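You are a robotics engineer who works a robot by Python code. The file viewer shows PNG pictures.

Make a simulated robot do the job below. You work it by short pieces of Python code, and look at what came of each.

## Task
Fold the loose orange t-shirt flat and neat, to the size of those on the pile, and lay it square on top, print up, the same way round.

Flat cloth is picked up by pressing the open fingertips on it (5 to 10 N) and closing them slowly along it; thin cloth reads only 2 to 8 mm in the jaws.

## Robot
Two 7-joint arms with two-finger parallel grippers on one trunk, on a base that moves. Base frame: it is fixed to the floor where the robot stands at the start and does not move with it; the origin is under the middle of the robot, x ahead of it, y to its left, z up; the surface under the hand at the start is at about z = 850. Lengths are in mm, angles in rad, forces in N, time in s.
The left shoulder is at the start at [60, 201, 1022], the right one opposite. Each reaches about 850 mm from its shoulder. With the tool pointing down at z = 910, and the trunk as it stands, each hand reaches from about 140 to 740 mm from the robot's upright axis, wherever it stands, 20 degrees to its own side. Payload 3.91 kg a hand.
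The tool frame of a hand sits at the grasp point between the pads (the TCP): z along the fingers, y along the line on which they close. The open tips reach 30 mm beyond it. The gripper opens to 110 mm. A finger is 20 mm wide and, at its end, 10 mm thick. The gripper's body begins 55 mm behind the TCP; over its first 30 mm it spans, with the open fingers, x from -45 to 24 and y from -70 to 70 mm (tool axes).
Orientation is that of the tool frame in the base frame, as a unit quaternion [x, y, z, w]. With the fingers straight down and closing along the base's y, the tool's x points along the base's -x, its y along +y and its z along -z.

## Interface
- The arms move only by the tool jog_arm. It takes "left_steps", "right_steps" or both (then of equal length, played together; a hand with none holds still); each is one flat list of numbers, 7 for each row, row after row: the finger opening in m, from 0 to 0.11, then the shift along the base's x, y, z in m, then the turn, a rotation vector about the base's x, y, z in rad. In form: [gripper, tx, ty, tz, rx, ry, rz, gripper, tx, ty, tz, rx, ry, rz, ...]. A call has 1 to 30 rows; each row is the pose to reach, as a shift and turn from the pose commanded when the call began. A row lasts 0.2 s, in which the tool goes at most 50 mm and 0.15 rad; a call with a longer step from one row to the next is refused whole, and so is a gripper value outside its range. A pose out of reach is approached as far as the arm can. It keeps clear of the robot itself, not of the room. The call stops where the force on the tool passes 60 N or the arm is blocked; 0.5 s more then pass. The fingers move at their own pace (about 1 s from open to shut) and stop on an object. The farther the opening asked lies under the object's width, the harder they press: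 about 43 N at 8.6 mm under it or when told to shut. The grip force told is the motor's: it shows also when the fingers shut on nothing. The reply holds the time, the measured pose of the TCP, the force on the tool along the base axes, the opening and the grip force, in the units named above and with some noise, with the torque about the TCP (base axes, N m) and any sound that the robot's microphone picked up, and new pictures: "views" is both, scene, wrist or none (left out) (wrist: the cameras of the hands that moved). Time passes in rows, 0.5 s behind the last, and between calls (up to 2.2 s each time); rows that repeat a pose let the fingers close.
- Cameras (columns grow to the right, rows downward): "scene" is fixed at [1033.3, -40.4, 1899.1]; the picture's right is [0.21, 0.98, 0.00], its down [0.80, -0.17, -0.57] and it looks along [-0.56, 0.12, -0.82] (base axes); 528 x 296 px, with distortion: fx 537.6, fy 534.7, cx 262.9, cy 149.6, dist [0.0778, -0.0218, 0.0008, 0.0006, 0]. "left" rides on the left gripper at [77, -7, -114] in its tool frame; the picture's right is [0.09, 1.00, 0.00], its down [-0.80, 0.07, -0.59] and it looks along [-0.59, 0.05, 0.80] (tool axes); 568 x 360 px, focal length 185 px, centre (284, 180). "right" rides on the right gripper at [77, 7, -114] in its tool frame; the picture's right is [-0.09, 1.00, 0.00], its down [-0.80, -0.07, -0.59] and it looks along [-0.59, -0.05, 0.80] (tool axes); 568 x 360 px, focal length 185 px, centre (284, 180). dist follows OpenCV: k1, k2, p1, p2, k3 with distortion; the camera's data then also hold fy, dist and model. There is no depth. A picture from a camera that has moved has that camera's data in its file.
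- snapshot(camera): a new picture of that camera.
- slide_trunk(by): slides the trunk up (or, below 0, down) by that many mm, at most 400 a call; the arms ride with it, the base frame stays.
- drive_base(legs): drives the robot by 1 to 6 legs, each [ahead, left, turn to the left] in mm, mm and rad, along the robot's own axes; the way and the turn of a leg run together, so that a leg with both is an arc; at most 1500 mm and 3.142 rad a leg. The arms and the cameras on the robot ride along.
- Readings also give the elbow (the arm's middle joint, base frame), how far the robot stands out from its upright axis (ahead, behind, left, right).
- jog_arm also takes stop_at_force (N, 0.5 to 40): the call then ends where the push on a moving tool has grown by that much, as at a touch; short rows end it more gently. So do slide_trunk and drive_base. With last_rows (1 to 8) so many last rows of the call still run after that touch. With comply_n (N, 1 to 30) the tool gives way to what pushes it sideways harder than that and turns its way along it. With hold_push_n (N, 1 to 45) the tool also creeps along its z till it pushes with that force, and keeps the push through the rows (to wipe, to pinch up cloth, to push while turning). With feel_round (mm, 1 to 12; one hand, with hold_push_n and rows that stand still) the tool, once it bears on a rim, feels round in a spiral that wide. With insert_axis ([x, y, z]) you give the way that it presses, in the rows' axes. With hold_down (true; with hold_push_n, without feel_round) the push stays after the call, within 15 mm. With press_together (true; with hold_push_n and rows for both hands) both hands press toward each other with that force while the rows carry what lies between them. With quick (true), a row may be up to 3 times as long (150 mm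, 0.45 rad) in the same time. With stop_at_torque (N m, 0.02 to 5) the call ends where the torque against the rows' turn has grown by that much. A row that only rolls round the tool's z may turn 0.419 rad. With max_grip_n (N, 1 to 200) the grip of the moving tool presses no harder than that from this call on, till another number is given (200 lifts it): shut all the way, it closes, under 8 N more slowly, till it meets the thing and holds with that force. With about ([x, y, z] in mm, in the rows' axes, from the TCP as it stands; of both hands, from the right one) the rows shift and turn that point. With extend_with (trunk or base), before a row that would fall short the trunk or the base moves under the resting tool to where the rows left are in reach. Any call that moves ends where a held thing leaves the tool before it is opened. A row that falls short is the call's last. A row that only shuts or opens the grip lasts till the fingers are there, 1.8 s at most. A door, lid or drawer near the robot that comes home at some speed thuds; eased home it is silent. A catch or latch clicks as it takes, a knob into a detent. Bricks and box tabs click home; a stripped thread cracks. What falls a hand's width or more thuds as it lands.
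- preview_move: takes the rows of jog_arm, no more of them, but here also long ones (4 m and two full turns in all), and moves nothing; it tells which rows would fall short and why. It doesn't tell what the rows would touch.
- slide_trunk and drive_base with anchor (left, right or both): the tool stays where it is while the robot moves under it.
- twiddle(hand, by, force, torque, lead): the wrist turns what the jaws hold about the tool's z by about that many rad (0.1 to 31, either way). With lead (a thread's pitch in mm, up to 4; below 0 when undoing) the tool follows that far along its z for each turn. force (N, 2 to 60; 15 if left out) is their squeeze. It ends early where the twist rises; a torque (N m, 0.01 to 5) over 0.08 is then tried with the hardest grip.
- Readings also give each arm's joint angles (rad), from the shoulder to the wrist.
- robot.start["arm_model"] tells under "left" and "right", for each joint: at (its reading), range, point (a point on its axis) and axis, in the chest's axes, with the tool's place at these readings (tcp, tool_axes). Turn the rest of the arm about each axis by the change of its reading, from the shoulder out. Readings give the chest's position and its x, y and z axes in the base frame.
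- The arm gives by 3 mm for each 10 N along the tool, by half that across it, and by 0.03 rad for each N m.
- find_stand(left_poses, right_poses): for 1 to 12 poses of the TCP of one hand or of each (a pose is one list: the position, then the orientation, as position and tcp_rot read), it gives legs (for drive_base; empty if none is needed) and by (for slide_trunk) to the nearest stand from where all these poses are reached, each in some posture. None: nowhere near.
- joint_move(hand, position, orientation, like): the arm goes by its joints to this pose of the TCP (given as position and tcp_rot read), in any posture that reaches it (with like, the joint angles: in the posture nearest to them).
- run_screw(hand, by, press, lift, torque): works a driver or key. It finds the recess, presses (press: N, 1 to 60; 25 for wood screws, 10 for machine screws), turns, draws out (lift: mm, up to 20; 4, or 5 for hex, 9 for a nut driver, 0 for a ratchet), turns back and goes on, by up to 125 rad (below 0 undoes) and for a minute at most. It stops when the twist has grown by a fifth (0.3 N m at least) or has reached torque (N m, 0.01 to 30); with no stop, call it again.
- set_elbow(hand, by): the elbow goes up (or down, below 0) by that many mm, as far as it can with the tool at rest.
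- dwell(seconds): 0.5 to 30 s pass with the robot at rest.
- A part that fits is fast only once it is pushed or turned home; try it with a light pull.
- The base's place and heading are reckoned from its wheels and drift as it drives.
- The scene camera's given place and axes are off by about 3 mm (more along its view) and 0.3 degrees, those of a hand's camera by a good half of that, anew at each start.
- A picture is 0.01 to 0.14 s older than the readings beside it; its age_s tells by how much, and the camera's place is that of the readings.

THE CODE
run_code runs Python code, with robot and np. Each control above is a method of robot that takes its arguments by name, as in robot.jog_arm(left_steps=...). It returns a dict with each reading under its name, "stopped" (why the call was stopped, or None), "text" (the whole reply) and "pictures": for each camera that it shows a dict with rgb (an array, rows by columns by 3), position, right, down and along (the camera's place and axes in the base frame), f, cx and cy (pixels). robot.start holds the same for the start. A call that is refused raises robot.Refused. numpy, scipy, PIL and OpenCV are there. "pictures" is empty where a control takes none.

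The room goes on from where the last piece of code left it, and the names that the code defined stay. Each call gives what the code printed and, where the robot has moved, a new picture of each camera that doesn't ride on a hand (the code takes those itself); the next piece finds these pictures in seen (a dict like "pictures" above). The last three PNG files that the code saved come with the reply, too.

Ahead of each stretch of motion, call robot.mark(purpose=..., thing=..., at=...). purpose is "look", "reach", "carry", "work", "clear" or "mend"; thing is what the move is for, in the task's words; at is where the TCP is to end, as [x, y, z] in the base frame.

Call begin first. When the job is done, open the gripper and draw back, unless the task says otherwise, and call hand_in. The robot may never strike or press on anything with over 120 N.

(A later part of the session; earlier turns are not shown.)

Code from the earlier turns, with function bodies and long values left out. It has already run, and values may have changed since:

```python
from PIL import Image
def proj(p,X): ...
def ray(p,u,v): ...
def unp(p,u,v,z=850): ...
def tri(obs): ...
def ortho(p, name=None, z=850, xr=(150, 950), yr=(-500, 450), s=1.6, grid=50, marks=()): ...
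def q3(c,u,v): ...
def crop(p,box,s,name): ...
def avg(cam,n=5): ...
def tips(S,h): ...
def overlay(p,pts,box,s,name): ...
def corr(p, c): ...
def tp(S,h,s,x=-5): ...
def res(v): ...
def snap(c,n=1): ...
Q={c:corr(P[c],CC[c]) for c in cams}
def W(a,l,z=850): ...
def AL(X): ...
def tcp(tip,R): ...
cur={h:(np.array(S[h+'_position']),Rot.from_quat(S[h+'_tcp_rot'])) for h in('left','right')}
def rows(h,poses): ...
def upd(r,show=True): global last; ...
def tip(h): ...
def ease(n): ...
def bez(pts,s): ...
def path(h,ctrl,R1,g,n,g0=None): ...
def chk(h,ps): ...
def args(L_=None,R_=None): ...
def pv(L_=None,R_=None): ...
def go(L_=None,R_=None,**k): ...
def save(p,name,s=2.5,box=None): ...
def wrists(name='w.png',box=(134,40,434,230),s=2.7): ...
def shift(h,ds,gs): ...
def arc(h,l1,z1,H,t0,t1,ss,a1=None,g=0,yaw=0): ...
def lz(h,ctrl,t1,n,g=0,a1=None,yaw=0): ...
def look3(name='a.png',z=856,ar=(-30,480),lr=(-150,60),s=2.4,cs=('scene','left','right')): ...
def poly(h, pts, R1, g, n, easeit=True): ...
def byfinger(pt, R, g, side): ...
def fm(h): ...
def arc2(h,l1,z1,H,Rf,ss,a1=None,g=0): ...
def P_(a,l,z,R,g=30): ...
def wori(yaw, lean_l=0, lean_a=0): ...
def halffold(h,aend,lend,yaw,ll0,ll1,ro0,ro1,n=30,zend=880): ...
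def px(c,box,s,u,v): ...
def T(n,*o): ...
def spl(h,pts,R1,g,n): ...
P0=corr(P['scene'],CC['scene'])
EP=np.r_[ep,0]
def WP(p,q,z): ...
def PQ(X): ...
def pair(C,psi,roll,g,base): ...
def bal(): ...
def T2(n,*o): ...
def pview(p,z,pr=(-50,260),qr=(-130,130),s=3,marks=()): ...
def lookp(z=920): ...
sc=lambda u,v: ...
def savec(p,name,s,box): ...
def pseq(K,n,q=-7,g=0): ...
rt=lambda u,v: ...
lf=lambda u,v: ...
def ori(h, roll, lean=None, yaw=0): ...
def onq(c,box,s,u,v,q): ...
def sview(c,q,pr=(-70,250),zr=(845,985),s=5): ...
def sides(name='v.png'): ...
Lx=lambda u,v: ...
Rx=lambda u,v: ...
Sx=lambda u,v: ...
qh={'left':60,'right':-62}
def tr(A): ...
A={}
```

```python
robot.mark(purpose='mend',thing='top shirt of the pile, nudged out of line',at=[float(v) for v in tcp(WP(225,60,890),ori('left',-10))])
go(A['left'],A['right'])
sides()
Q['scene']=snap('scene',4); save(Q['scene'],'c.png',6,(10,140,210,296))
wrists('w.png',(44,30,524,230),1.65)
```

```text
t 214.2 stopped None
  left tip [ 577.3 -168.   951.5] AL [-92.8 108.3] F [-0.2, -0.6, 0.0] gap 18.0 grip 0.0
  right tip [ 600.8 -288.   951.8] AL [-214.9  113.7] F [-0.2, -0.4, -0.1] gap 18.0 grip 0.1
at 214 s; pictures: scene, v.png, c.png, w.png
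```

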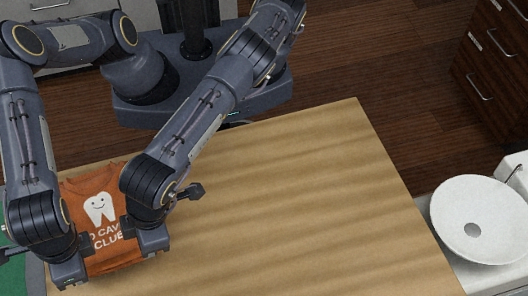

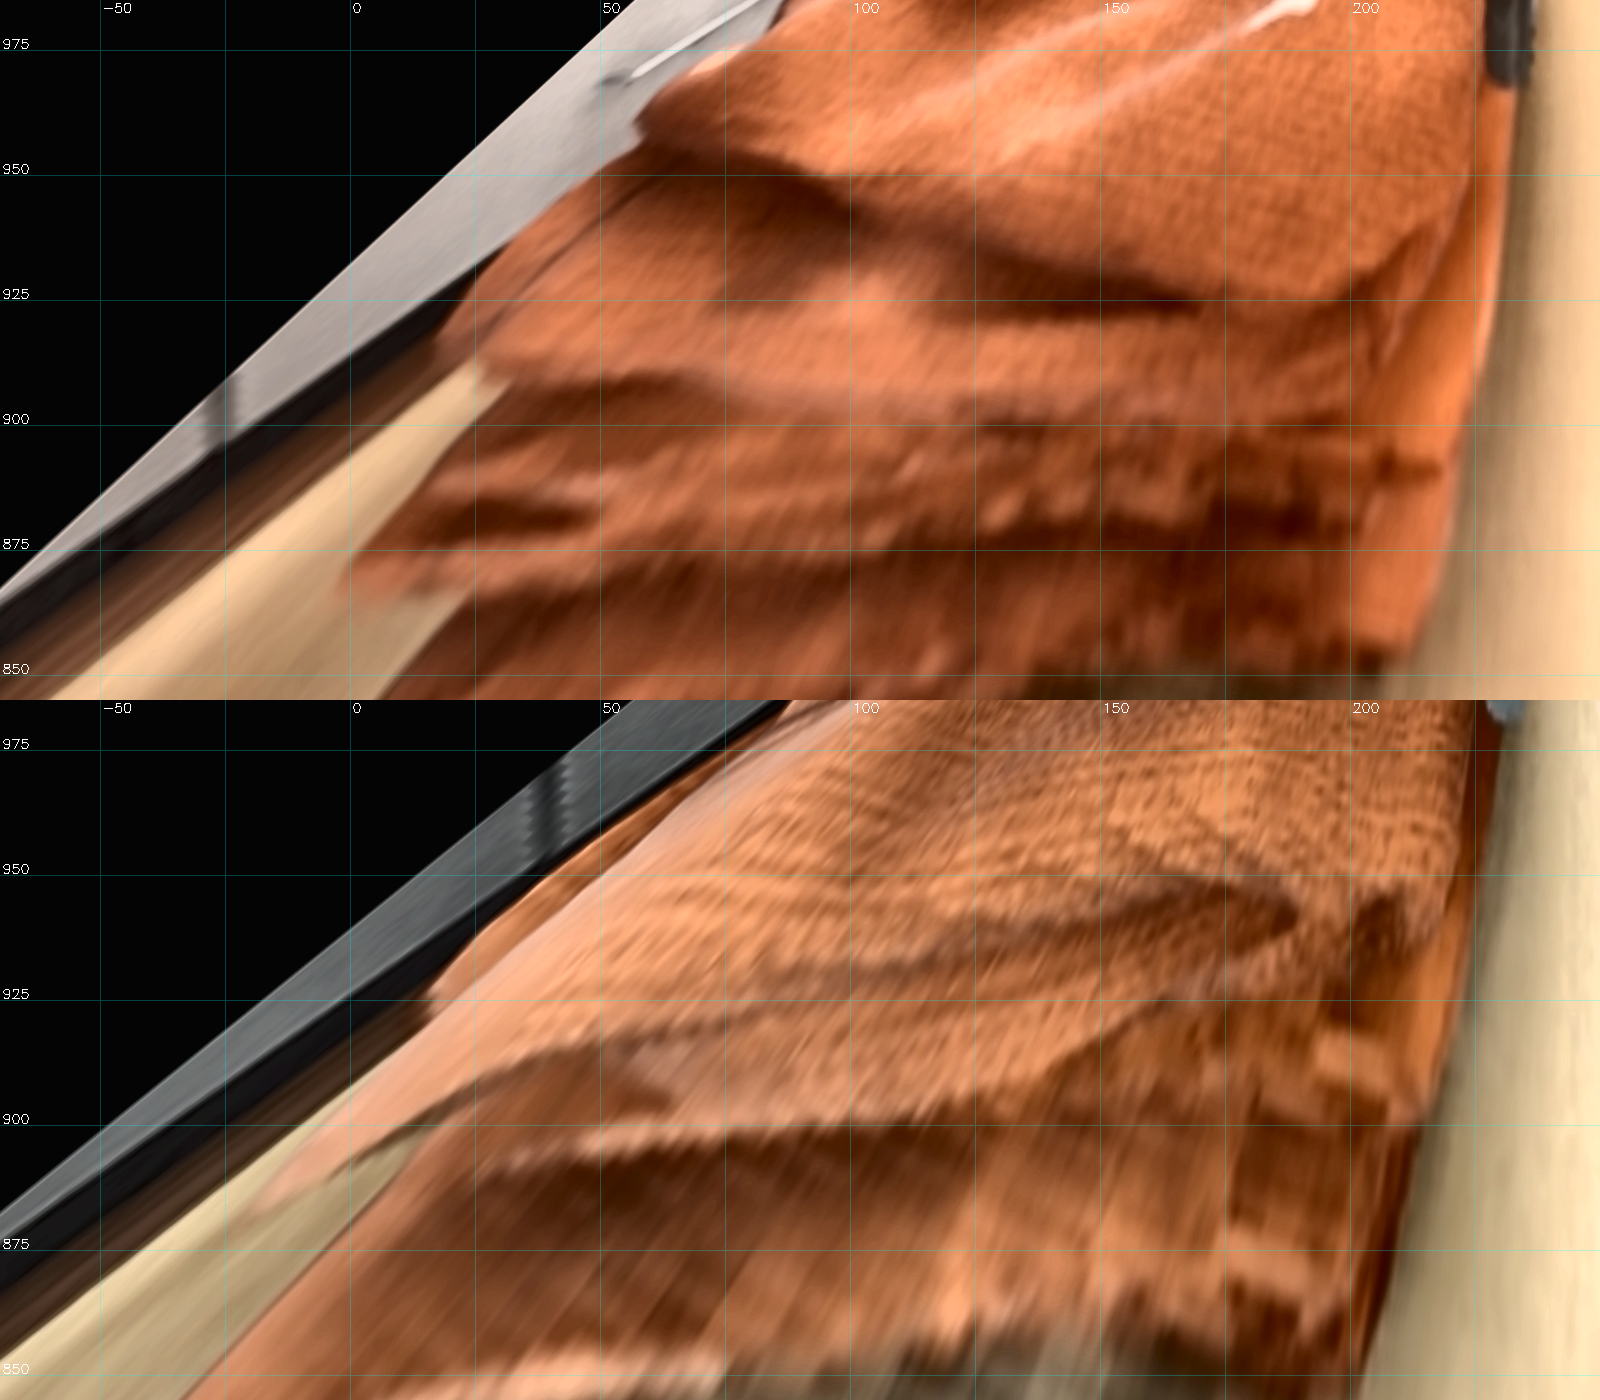

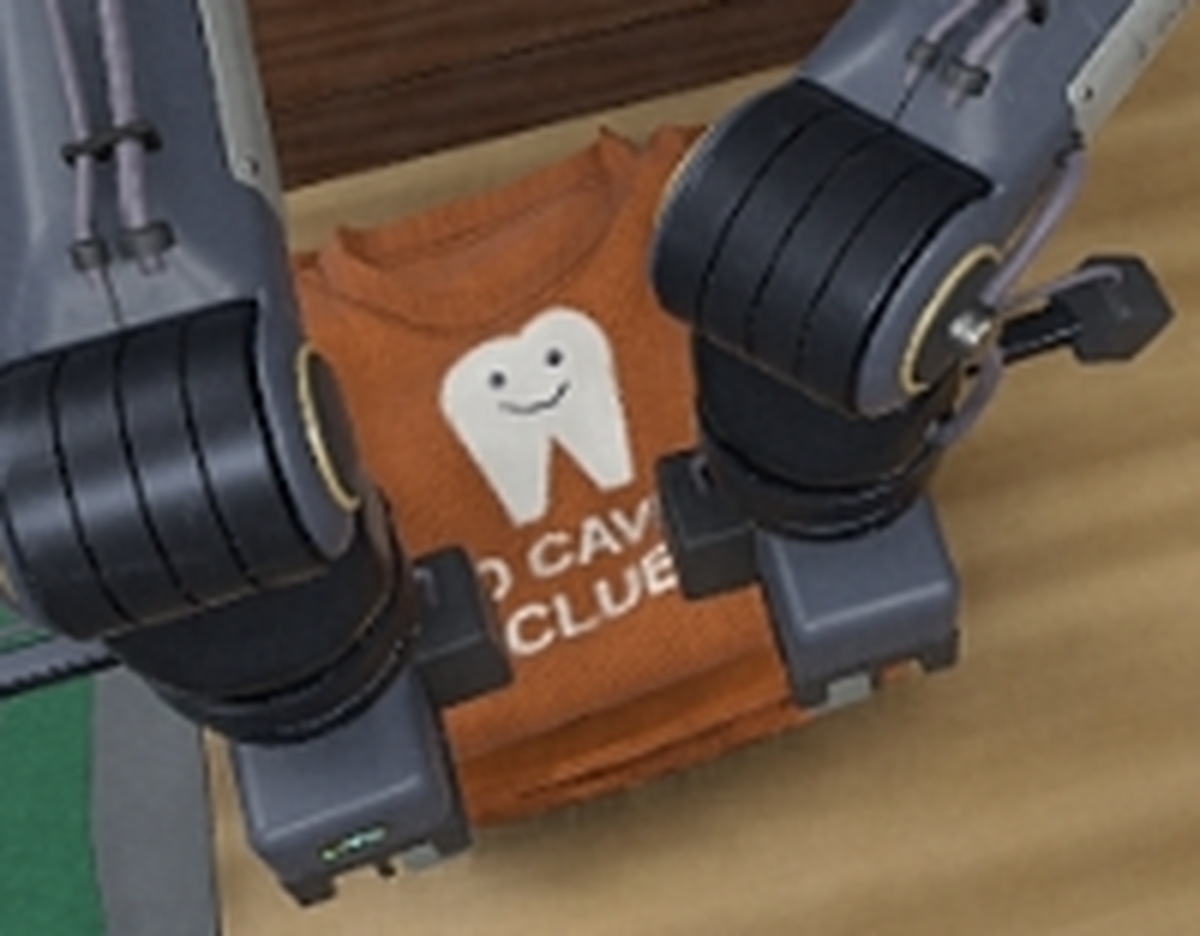

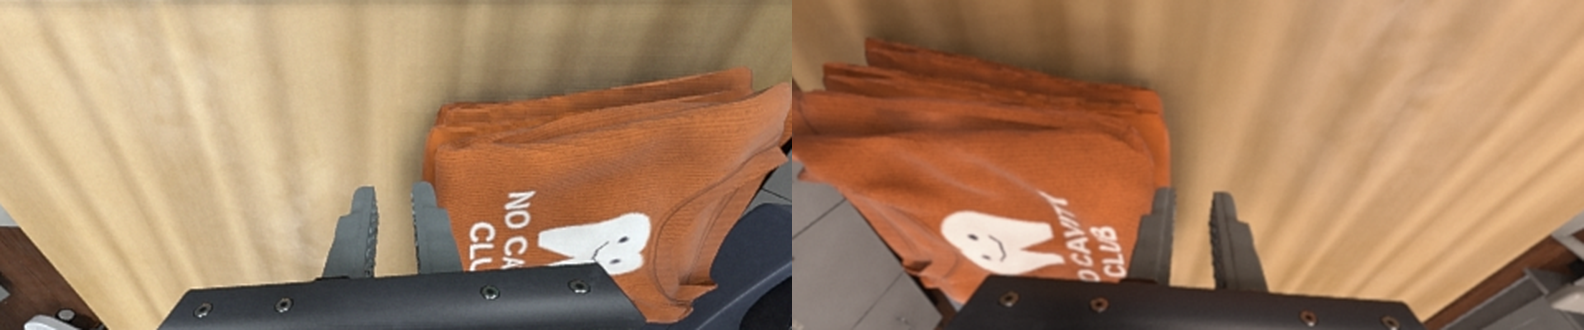

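```python
A={}
for h in cur:
    K=[(249,943,-4,8),(251,928,-7,2),(250,911,-10,2),(248,897,-12,2),(244,891,-12,2),(240,890,-12,2),(237,890,-12,2),(234,890,-12,2),(231,890,-12,2),(228,890,-12,2),(226,890,-12,2)]
    A[h]=[(g,tcp(WP(p,qh[h],z),ori(h,r)),ori(h,r)) for p,z,r,g in K]
pv(A['left'],A['right'])
Sb=Q['scene']
go(A['left'],A['right'],stop_at_force=8) if False else None
```

```text
[array([17.237,  0.052]), array([17.241,  0.052])] every row is in reach
at 214 s; pictures: scene
```

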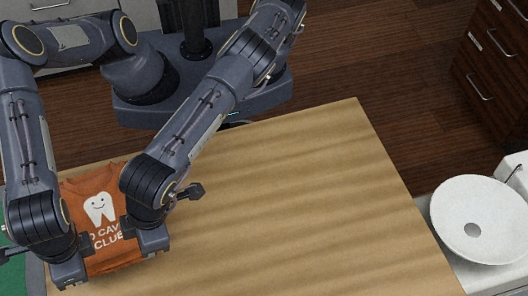

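```python
go(A['left'][:5],A['right'][:5])
wrists('w0.png',(104,30,464,230),2.2)
go(A['left'][5:],A['right'][5:],stop_at_force=8)
for h in cur: print(h,PQ(tip(h)))
Q['scene']=snap('scene',4); save(Q['scene'],'c.png',6,(10,140,210,296))
wrists('w.png',(104,30,464,230),2.2)
```

```text
t 215.7 stopped None
  left tip [ 578.  -169.1  890.9] AL [-94.  108.8] F [0.2, -0.3, 0.0] gap 0.0 grip 33.3
  right tip [ 598.4 -288.8  890.9] AL [-215.4  111.2] F [0.0, -0.1, 0.4] gap 0.0 grip 32.0
t 217.4 stopped None
  left tip [ 558.8 -171.4  890.4] AL [-93.4  89.5] F [0.7, 0.0, -0.1] gap 0.0 grip 33.2
  right tip [ 581.5 -292.   890.1] AL [-216.   94.] F [0.1, -0.1, 0.2] gap 0.0 grip 32.8
left [225.55894085  60.49016062]
right [225.95291477 -62.20314302]
at 217 s; pictures: scene, w0.png, c.png, w.png
```

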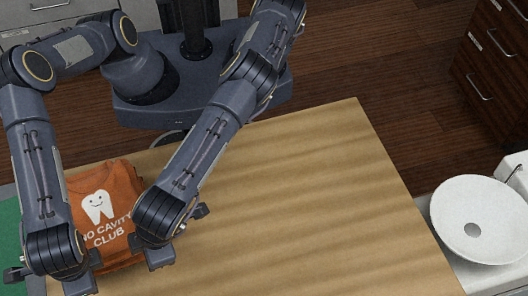

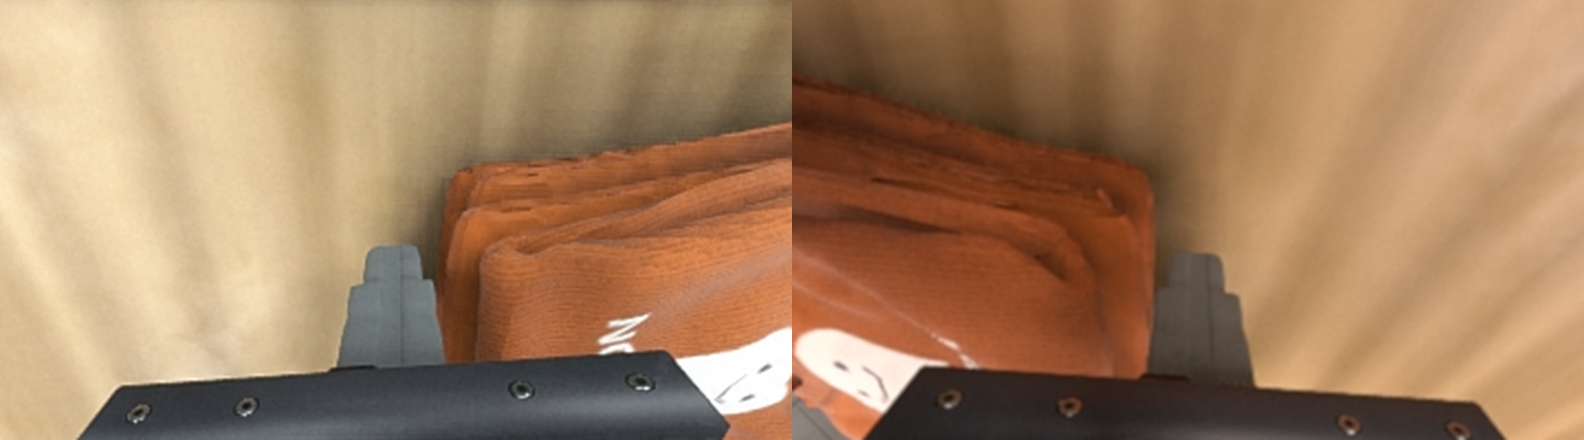

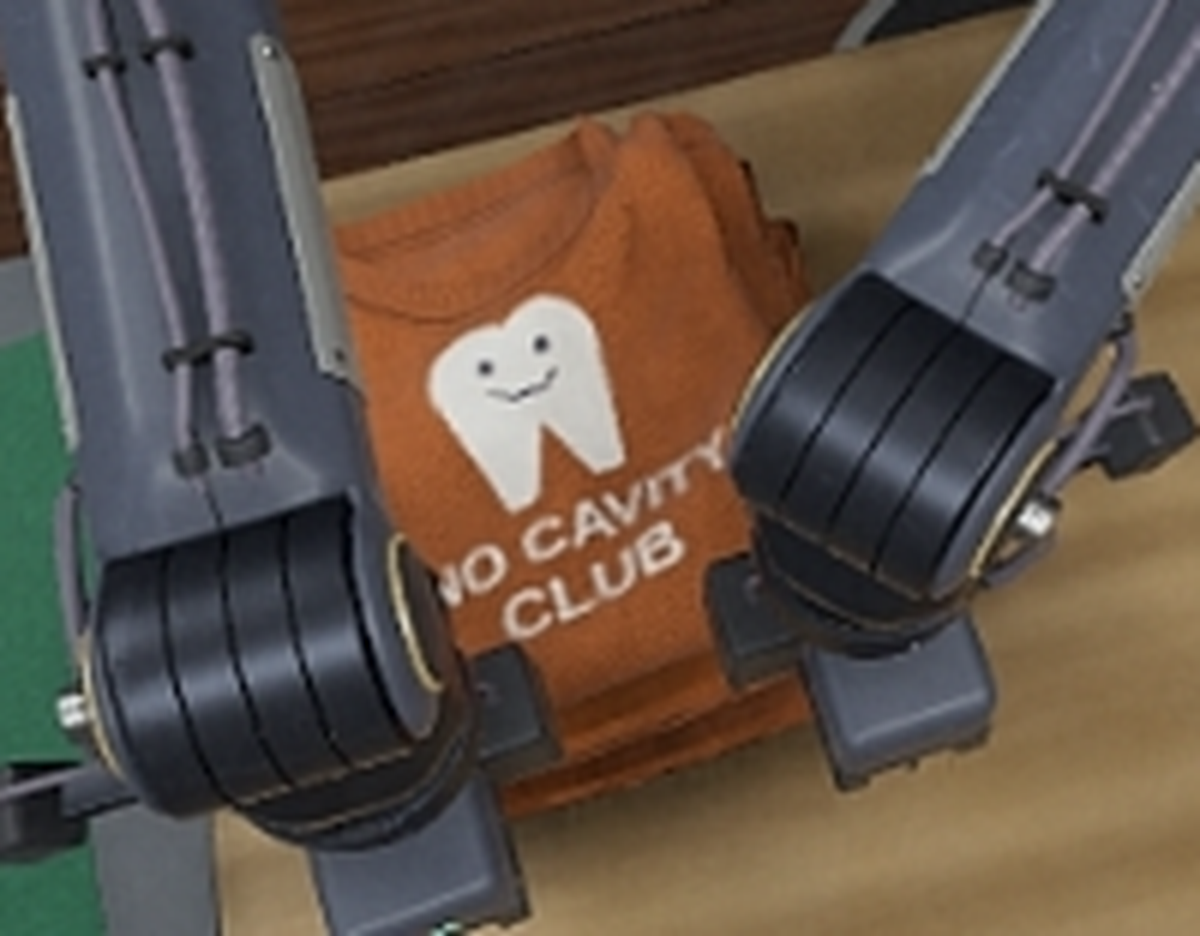

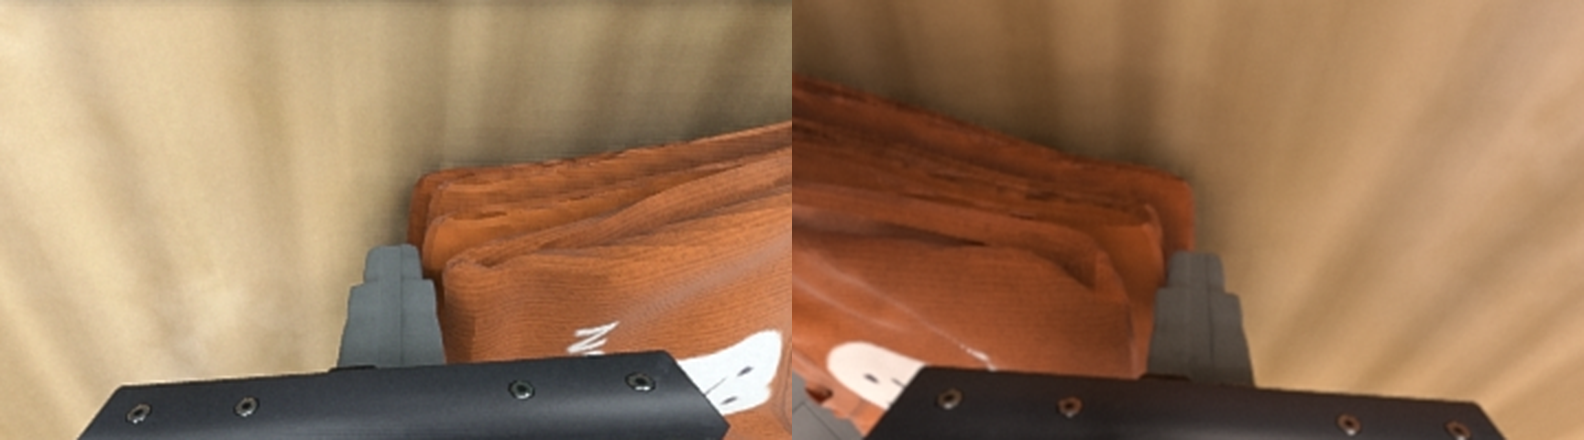

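```python
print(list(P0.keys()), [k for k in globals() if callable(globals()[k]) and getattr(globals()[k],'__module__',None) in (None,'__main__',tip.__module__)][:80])
P0c=dict(Q['scene']); P0c['rgb']=P0['rgb']
ims=[pview(P0c,900,pr=(-40,270),qr=(-120,120),s=3),pview(Q['scene'],900,pr=(-40,270),qr=(-120,120),s=3)]
Image.fromarray(np.hstack(ims)).save('a.png')
ims=[pview(Sb,940,pr=(-40,270),qr=(-120,120),s=3),pview(Q['scene'],940,pr=(-40,270),qr=(-120,120),s=3)]
Image.fromarray(np.hstack(ims)).save('b.png')
```

```text
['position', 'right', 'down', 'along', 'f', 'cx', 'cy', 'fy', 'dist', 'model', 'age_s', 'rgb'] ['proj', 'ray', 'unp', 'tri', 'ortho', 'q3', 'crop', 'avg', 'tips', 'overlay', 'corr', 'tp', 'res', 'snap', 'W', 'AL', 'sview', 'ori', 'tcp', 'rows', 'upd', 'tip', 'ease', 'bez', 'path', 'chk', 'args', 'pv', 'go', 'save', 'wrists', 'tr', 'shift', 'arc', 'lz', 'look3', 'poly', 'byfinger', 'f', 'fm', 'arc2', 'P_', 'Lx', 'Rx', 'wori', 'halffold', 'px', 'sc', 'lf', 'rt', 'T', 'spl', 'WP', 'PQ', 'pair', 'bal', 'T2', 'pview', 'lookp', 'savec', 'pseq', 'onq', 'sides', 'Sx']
at 217 s; pictures: a.png, b.png
```

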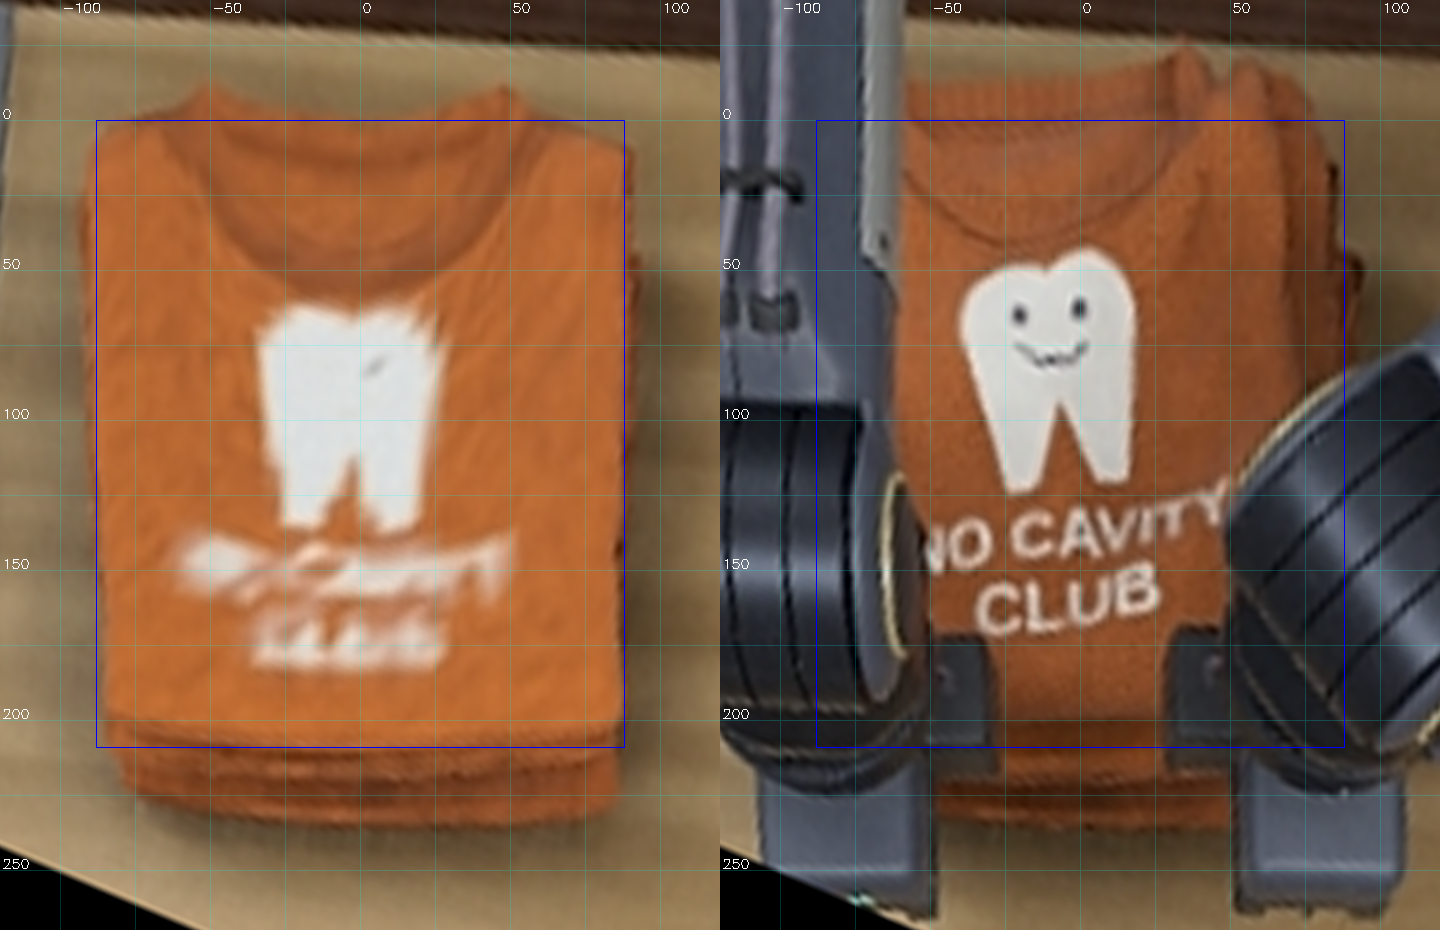

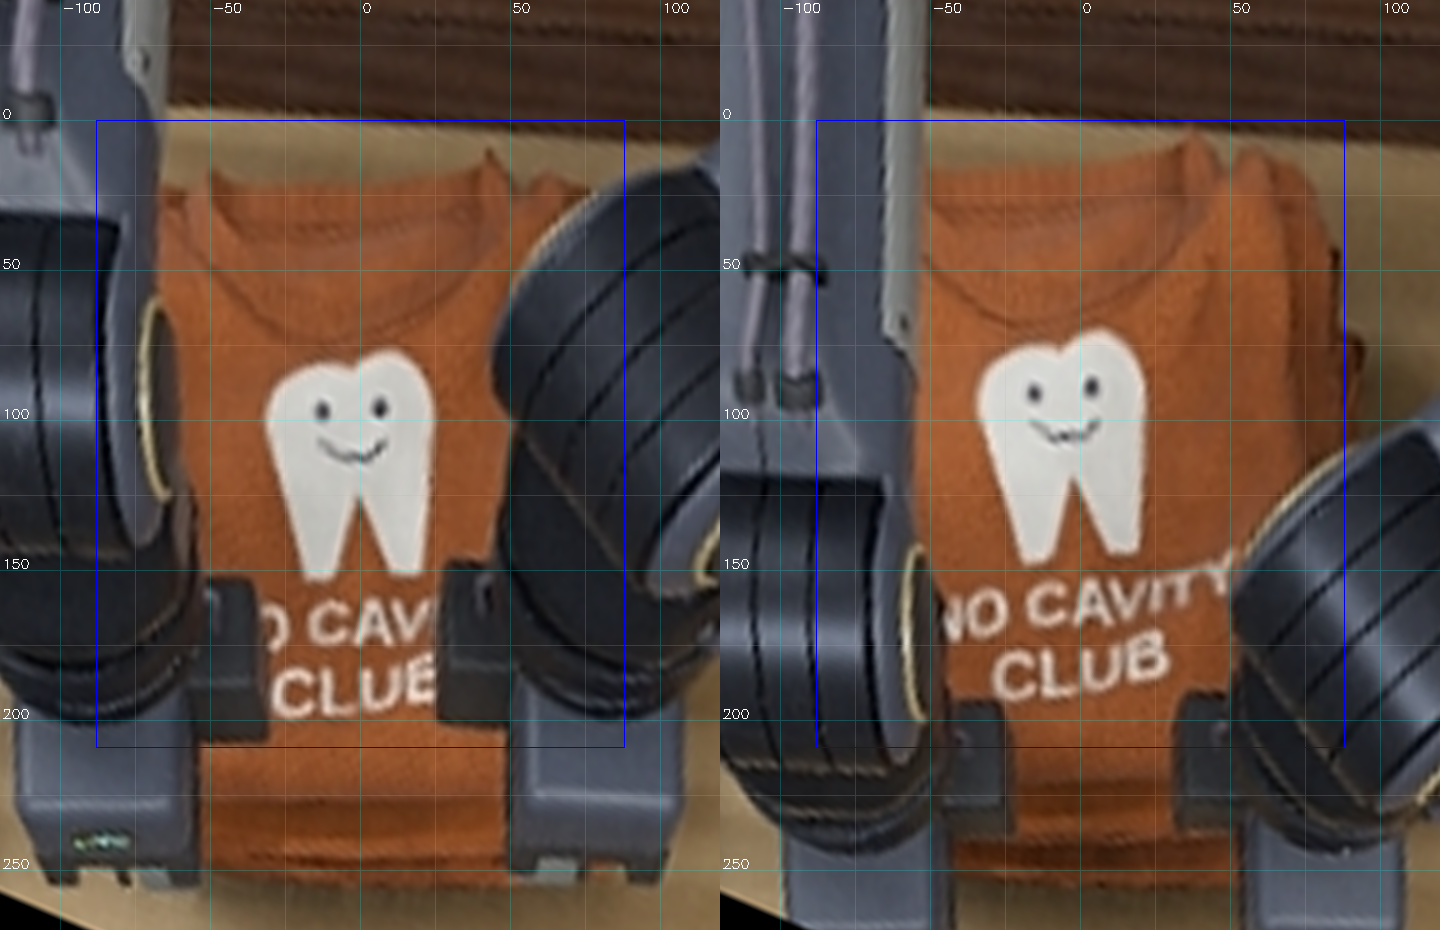

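```python
D={'left':5.5,'right':9.5}
A={h:shift(h,[-EP*D[h]*s for s in (0.25,0.55,0.85,1)],[0]*4) for h in cur}
go(A['left'],A['right'],stop_at_force=8)
for h in cur: print(h,PQ(tip(h)))
Q['scene']=snap('scene',4)
ims=[pview(Sb,940,pr=(-40,270),qr=(-120,120),s=3),pview(Q['scene'],940,pr=(-40,270),qr=(-120,120),s=3)]
Image.fromarray(np.hstack(ims)).save('b.png')
ims=[pview(P0c,900,pr=(-40,270),qr=(-120,120),s=3),pview(Q['scene'],900,pr=(-40,270),qr=(-120,120),s=3)]
Image.fromarray(np.hstack(ims)).save('a.png')
wrists('w.png',(104,30,464,230),2.2)
```

```text
t 218.7 stopped None
  left tip [ 553.  -172.2  890.2] AL [-93.3  83.6] F [0.1, -0.5, 0.2] gap 0.0 grip 33.6
  right tip [ 572.9 -292.9  889.8] AL [-215.7   85.3] F [0.1, -0.2, 0.0] gap 0.0 grip 32.8
left [219.71027397  60.76052274]
right [217.28802036 -61.55902418]
at 219 s; pictures: scene, b.png, a.png, w.png
```

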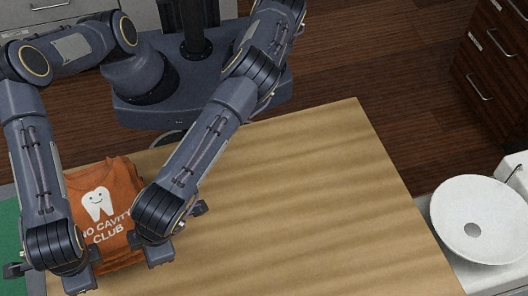

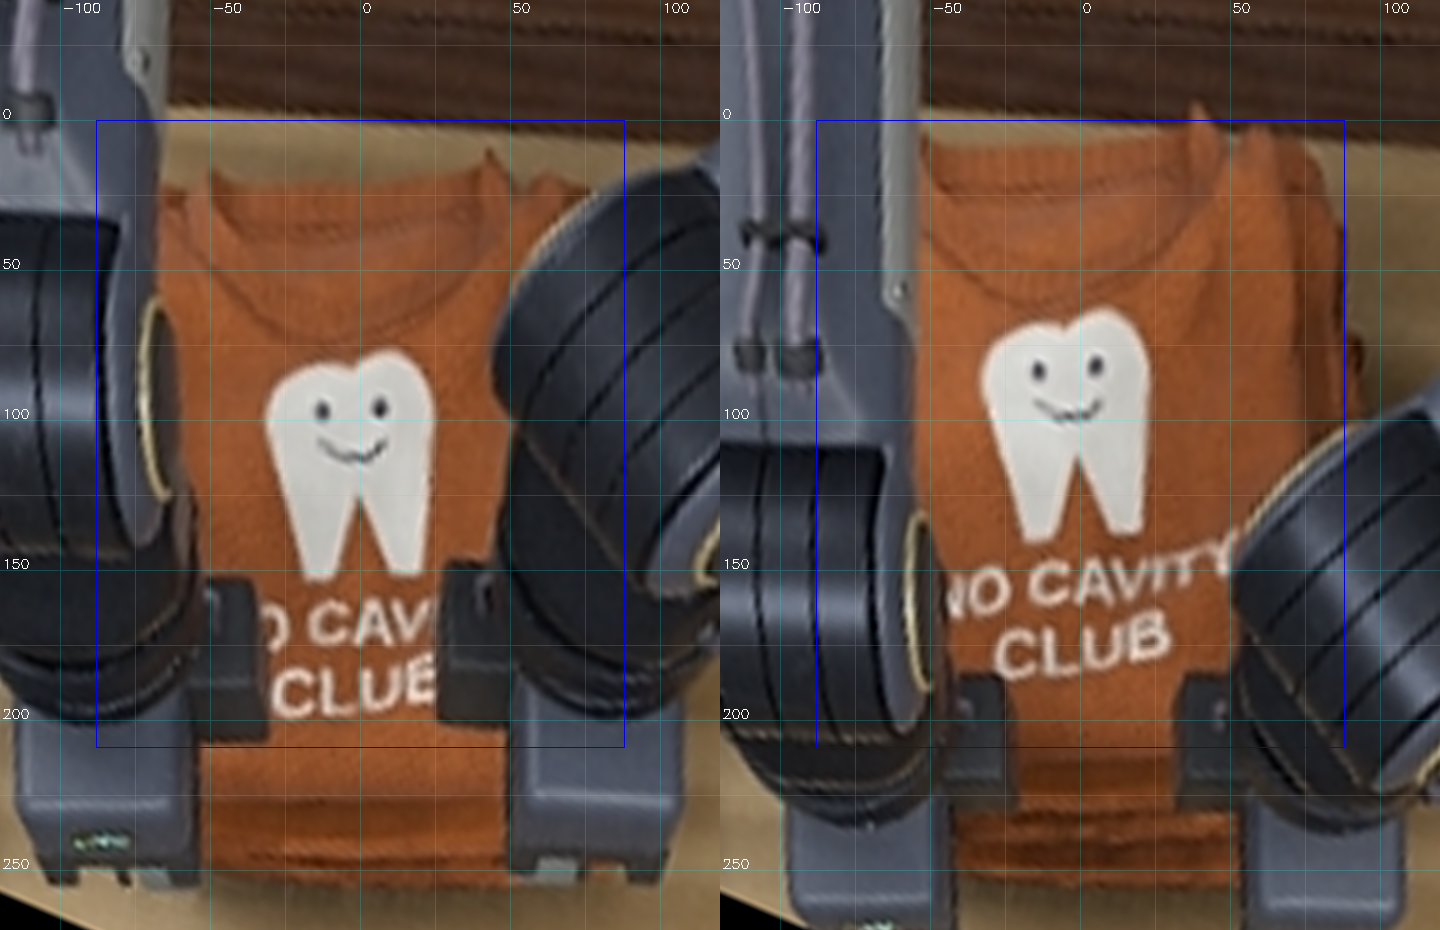

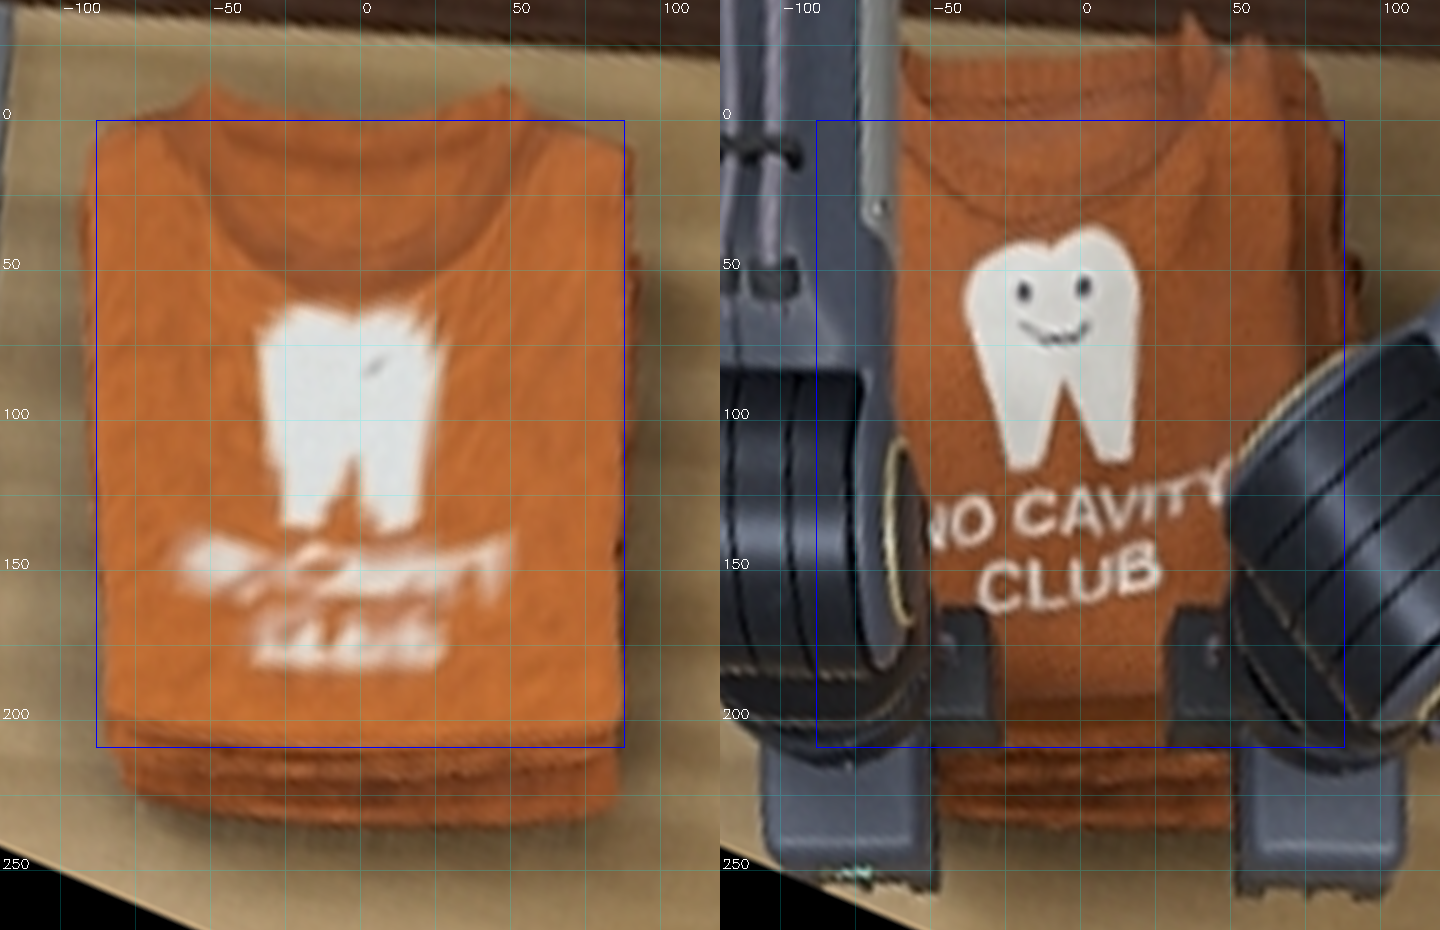

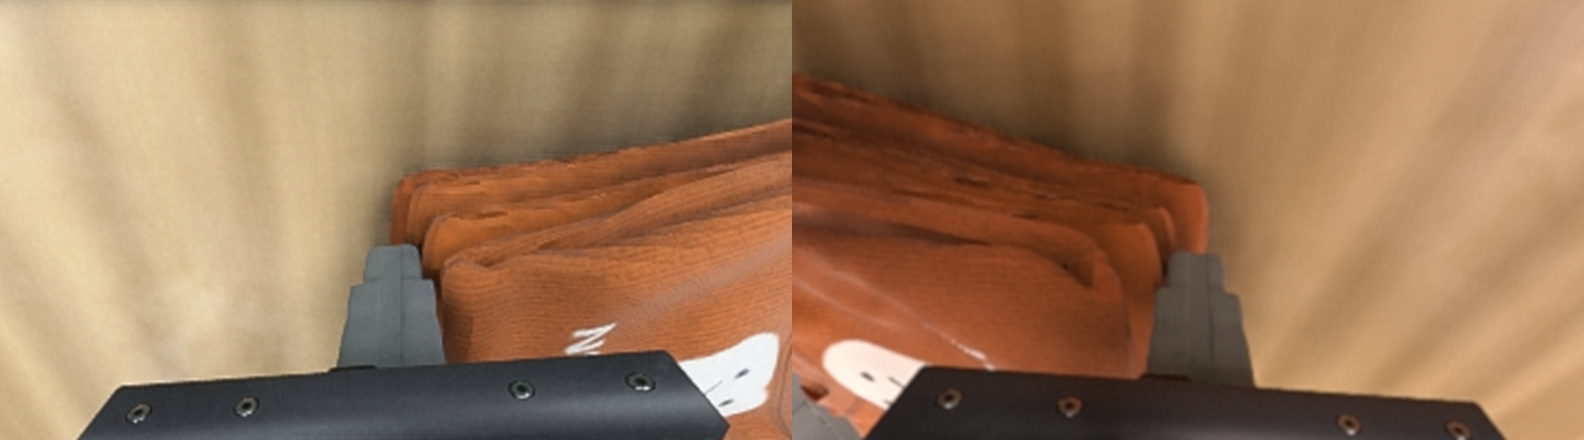

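```python
E={'left':WP(120,150,1010),'right':WP(120,-160,1010)}
A={}
for h in cur:
    s=1 if h=='left' else -1
    A[h]=spl(h,[WP(231,qh[h]+s*3,899),WP(233,qh[h]+s*15,935),WP(212,qh[h]+s*42,978),E[h]],ori(h,0,lean=10),0,10)
    A[h]=[(g,p,R) for g,(_,p,R) in zip([0,0,0,0,10,30,50,60,60,60],A[h])]
tr(A); pv(A['left'],A['right'])
```

```text
left [([229.0, 62.0], 896, 0), ([232.0, 67.0], 909, 0), ([233.0, 74.0], 932, 0), ([228.0, 87.0], 957, 0), ([212.0, 102.0], 978, 10), ([193.0, 116.0], 991, 30), ([171.0, 129.0], 1002, 50), ([148.0, 139.0], 1007, 60), ([131.0, 146.0], 1010, 60), ([120.0, 150.0], 1010, 60)]
right [([227.0, -64.0], 895, 0), ([233.0, -67.0], 907, 0), ([233.0, -76.0], 931, 0), ([226.0, -88.0], 957, 0), ([211.0, -105.0], 979, 10), ([193.0, -120.0], 992, 30), ([170.0, -135.0], 1002, 50), ([148.0, -147.0], 1008, 60), ([130.0, -155.0], 1010, 60), ([120.0, -160.0], 1010, 60)]
[array([3.1105e+01, 3.0000e-02]), array([31.711,  0.038])] every row is in reach
at 219 s; pictures: scene
```

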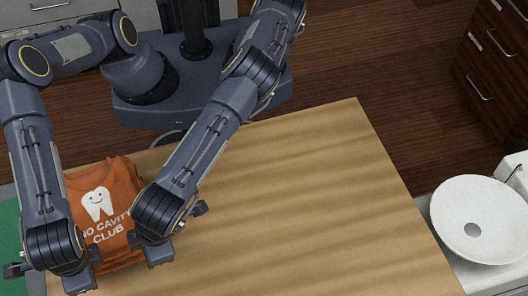

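```python
robot.mark(purpose='clear',thing='pile of t-shirts',at=[float(v) for v in A['left'][-1][1]])
go(A['left'],A['right'])
Q['scene']=snap('scene',6); save(Q['scene'],'c.png',7,(10,140,210,296))
Q['left']=snap('left',4);Q['right']=snap('right',4)
bl=(170,90,400,230);br=(170,90,400,230)
savec(Q['left'],'l.png',6.5,bl); savec(Q['right'],'r.png',6.5,br)
```

```text
t 221.3 stopped None
  left tip [ 438.8 -102.4 1010.1] AL [ -7.3 -18.9] F [0.2, -0.6, -0.1] gap 60.2 grip 0.1
  right tip [ 494.9 -408.1 1010.2] AL [-317.9   -8.9] F [0.0, -0.3, -0.1] gap 60.2 grip 0.1
at 221 s; pictures: scene, c.png, l.png, r.png
```

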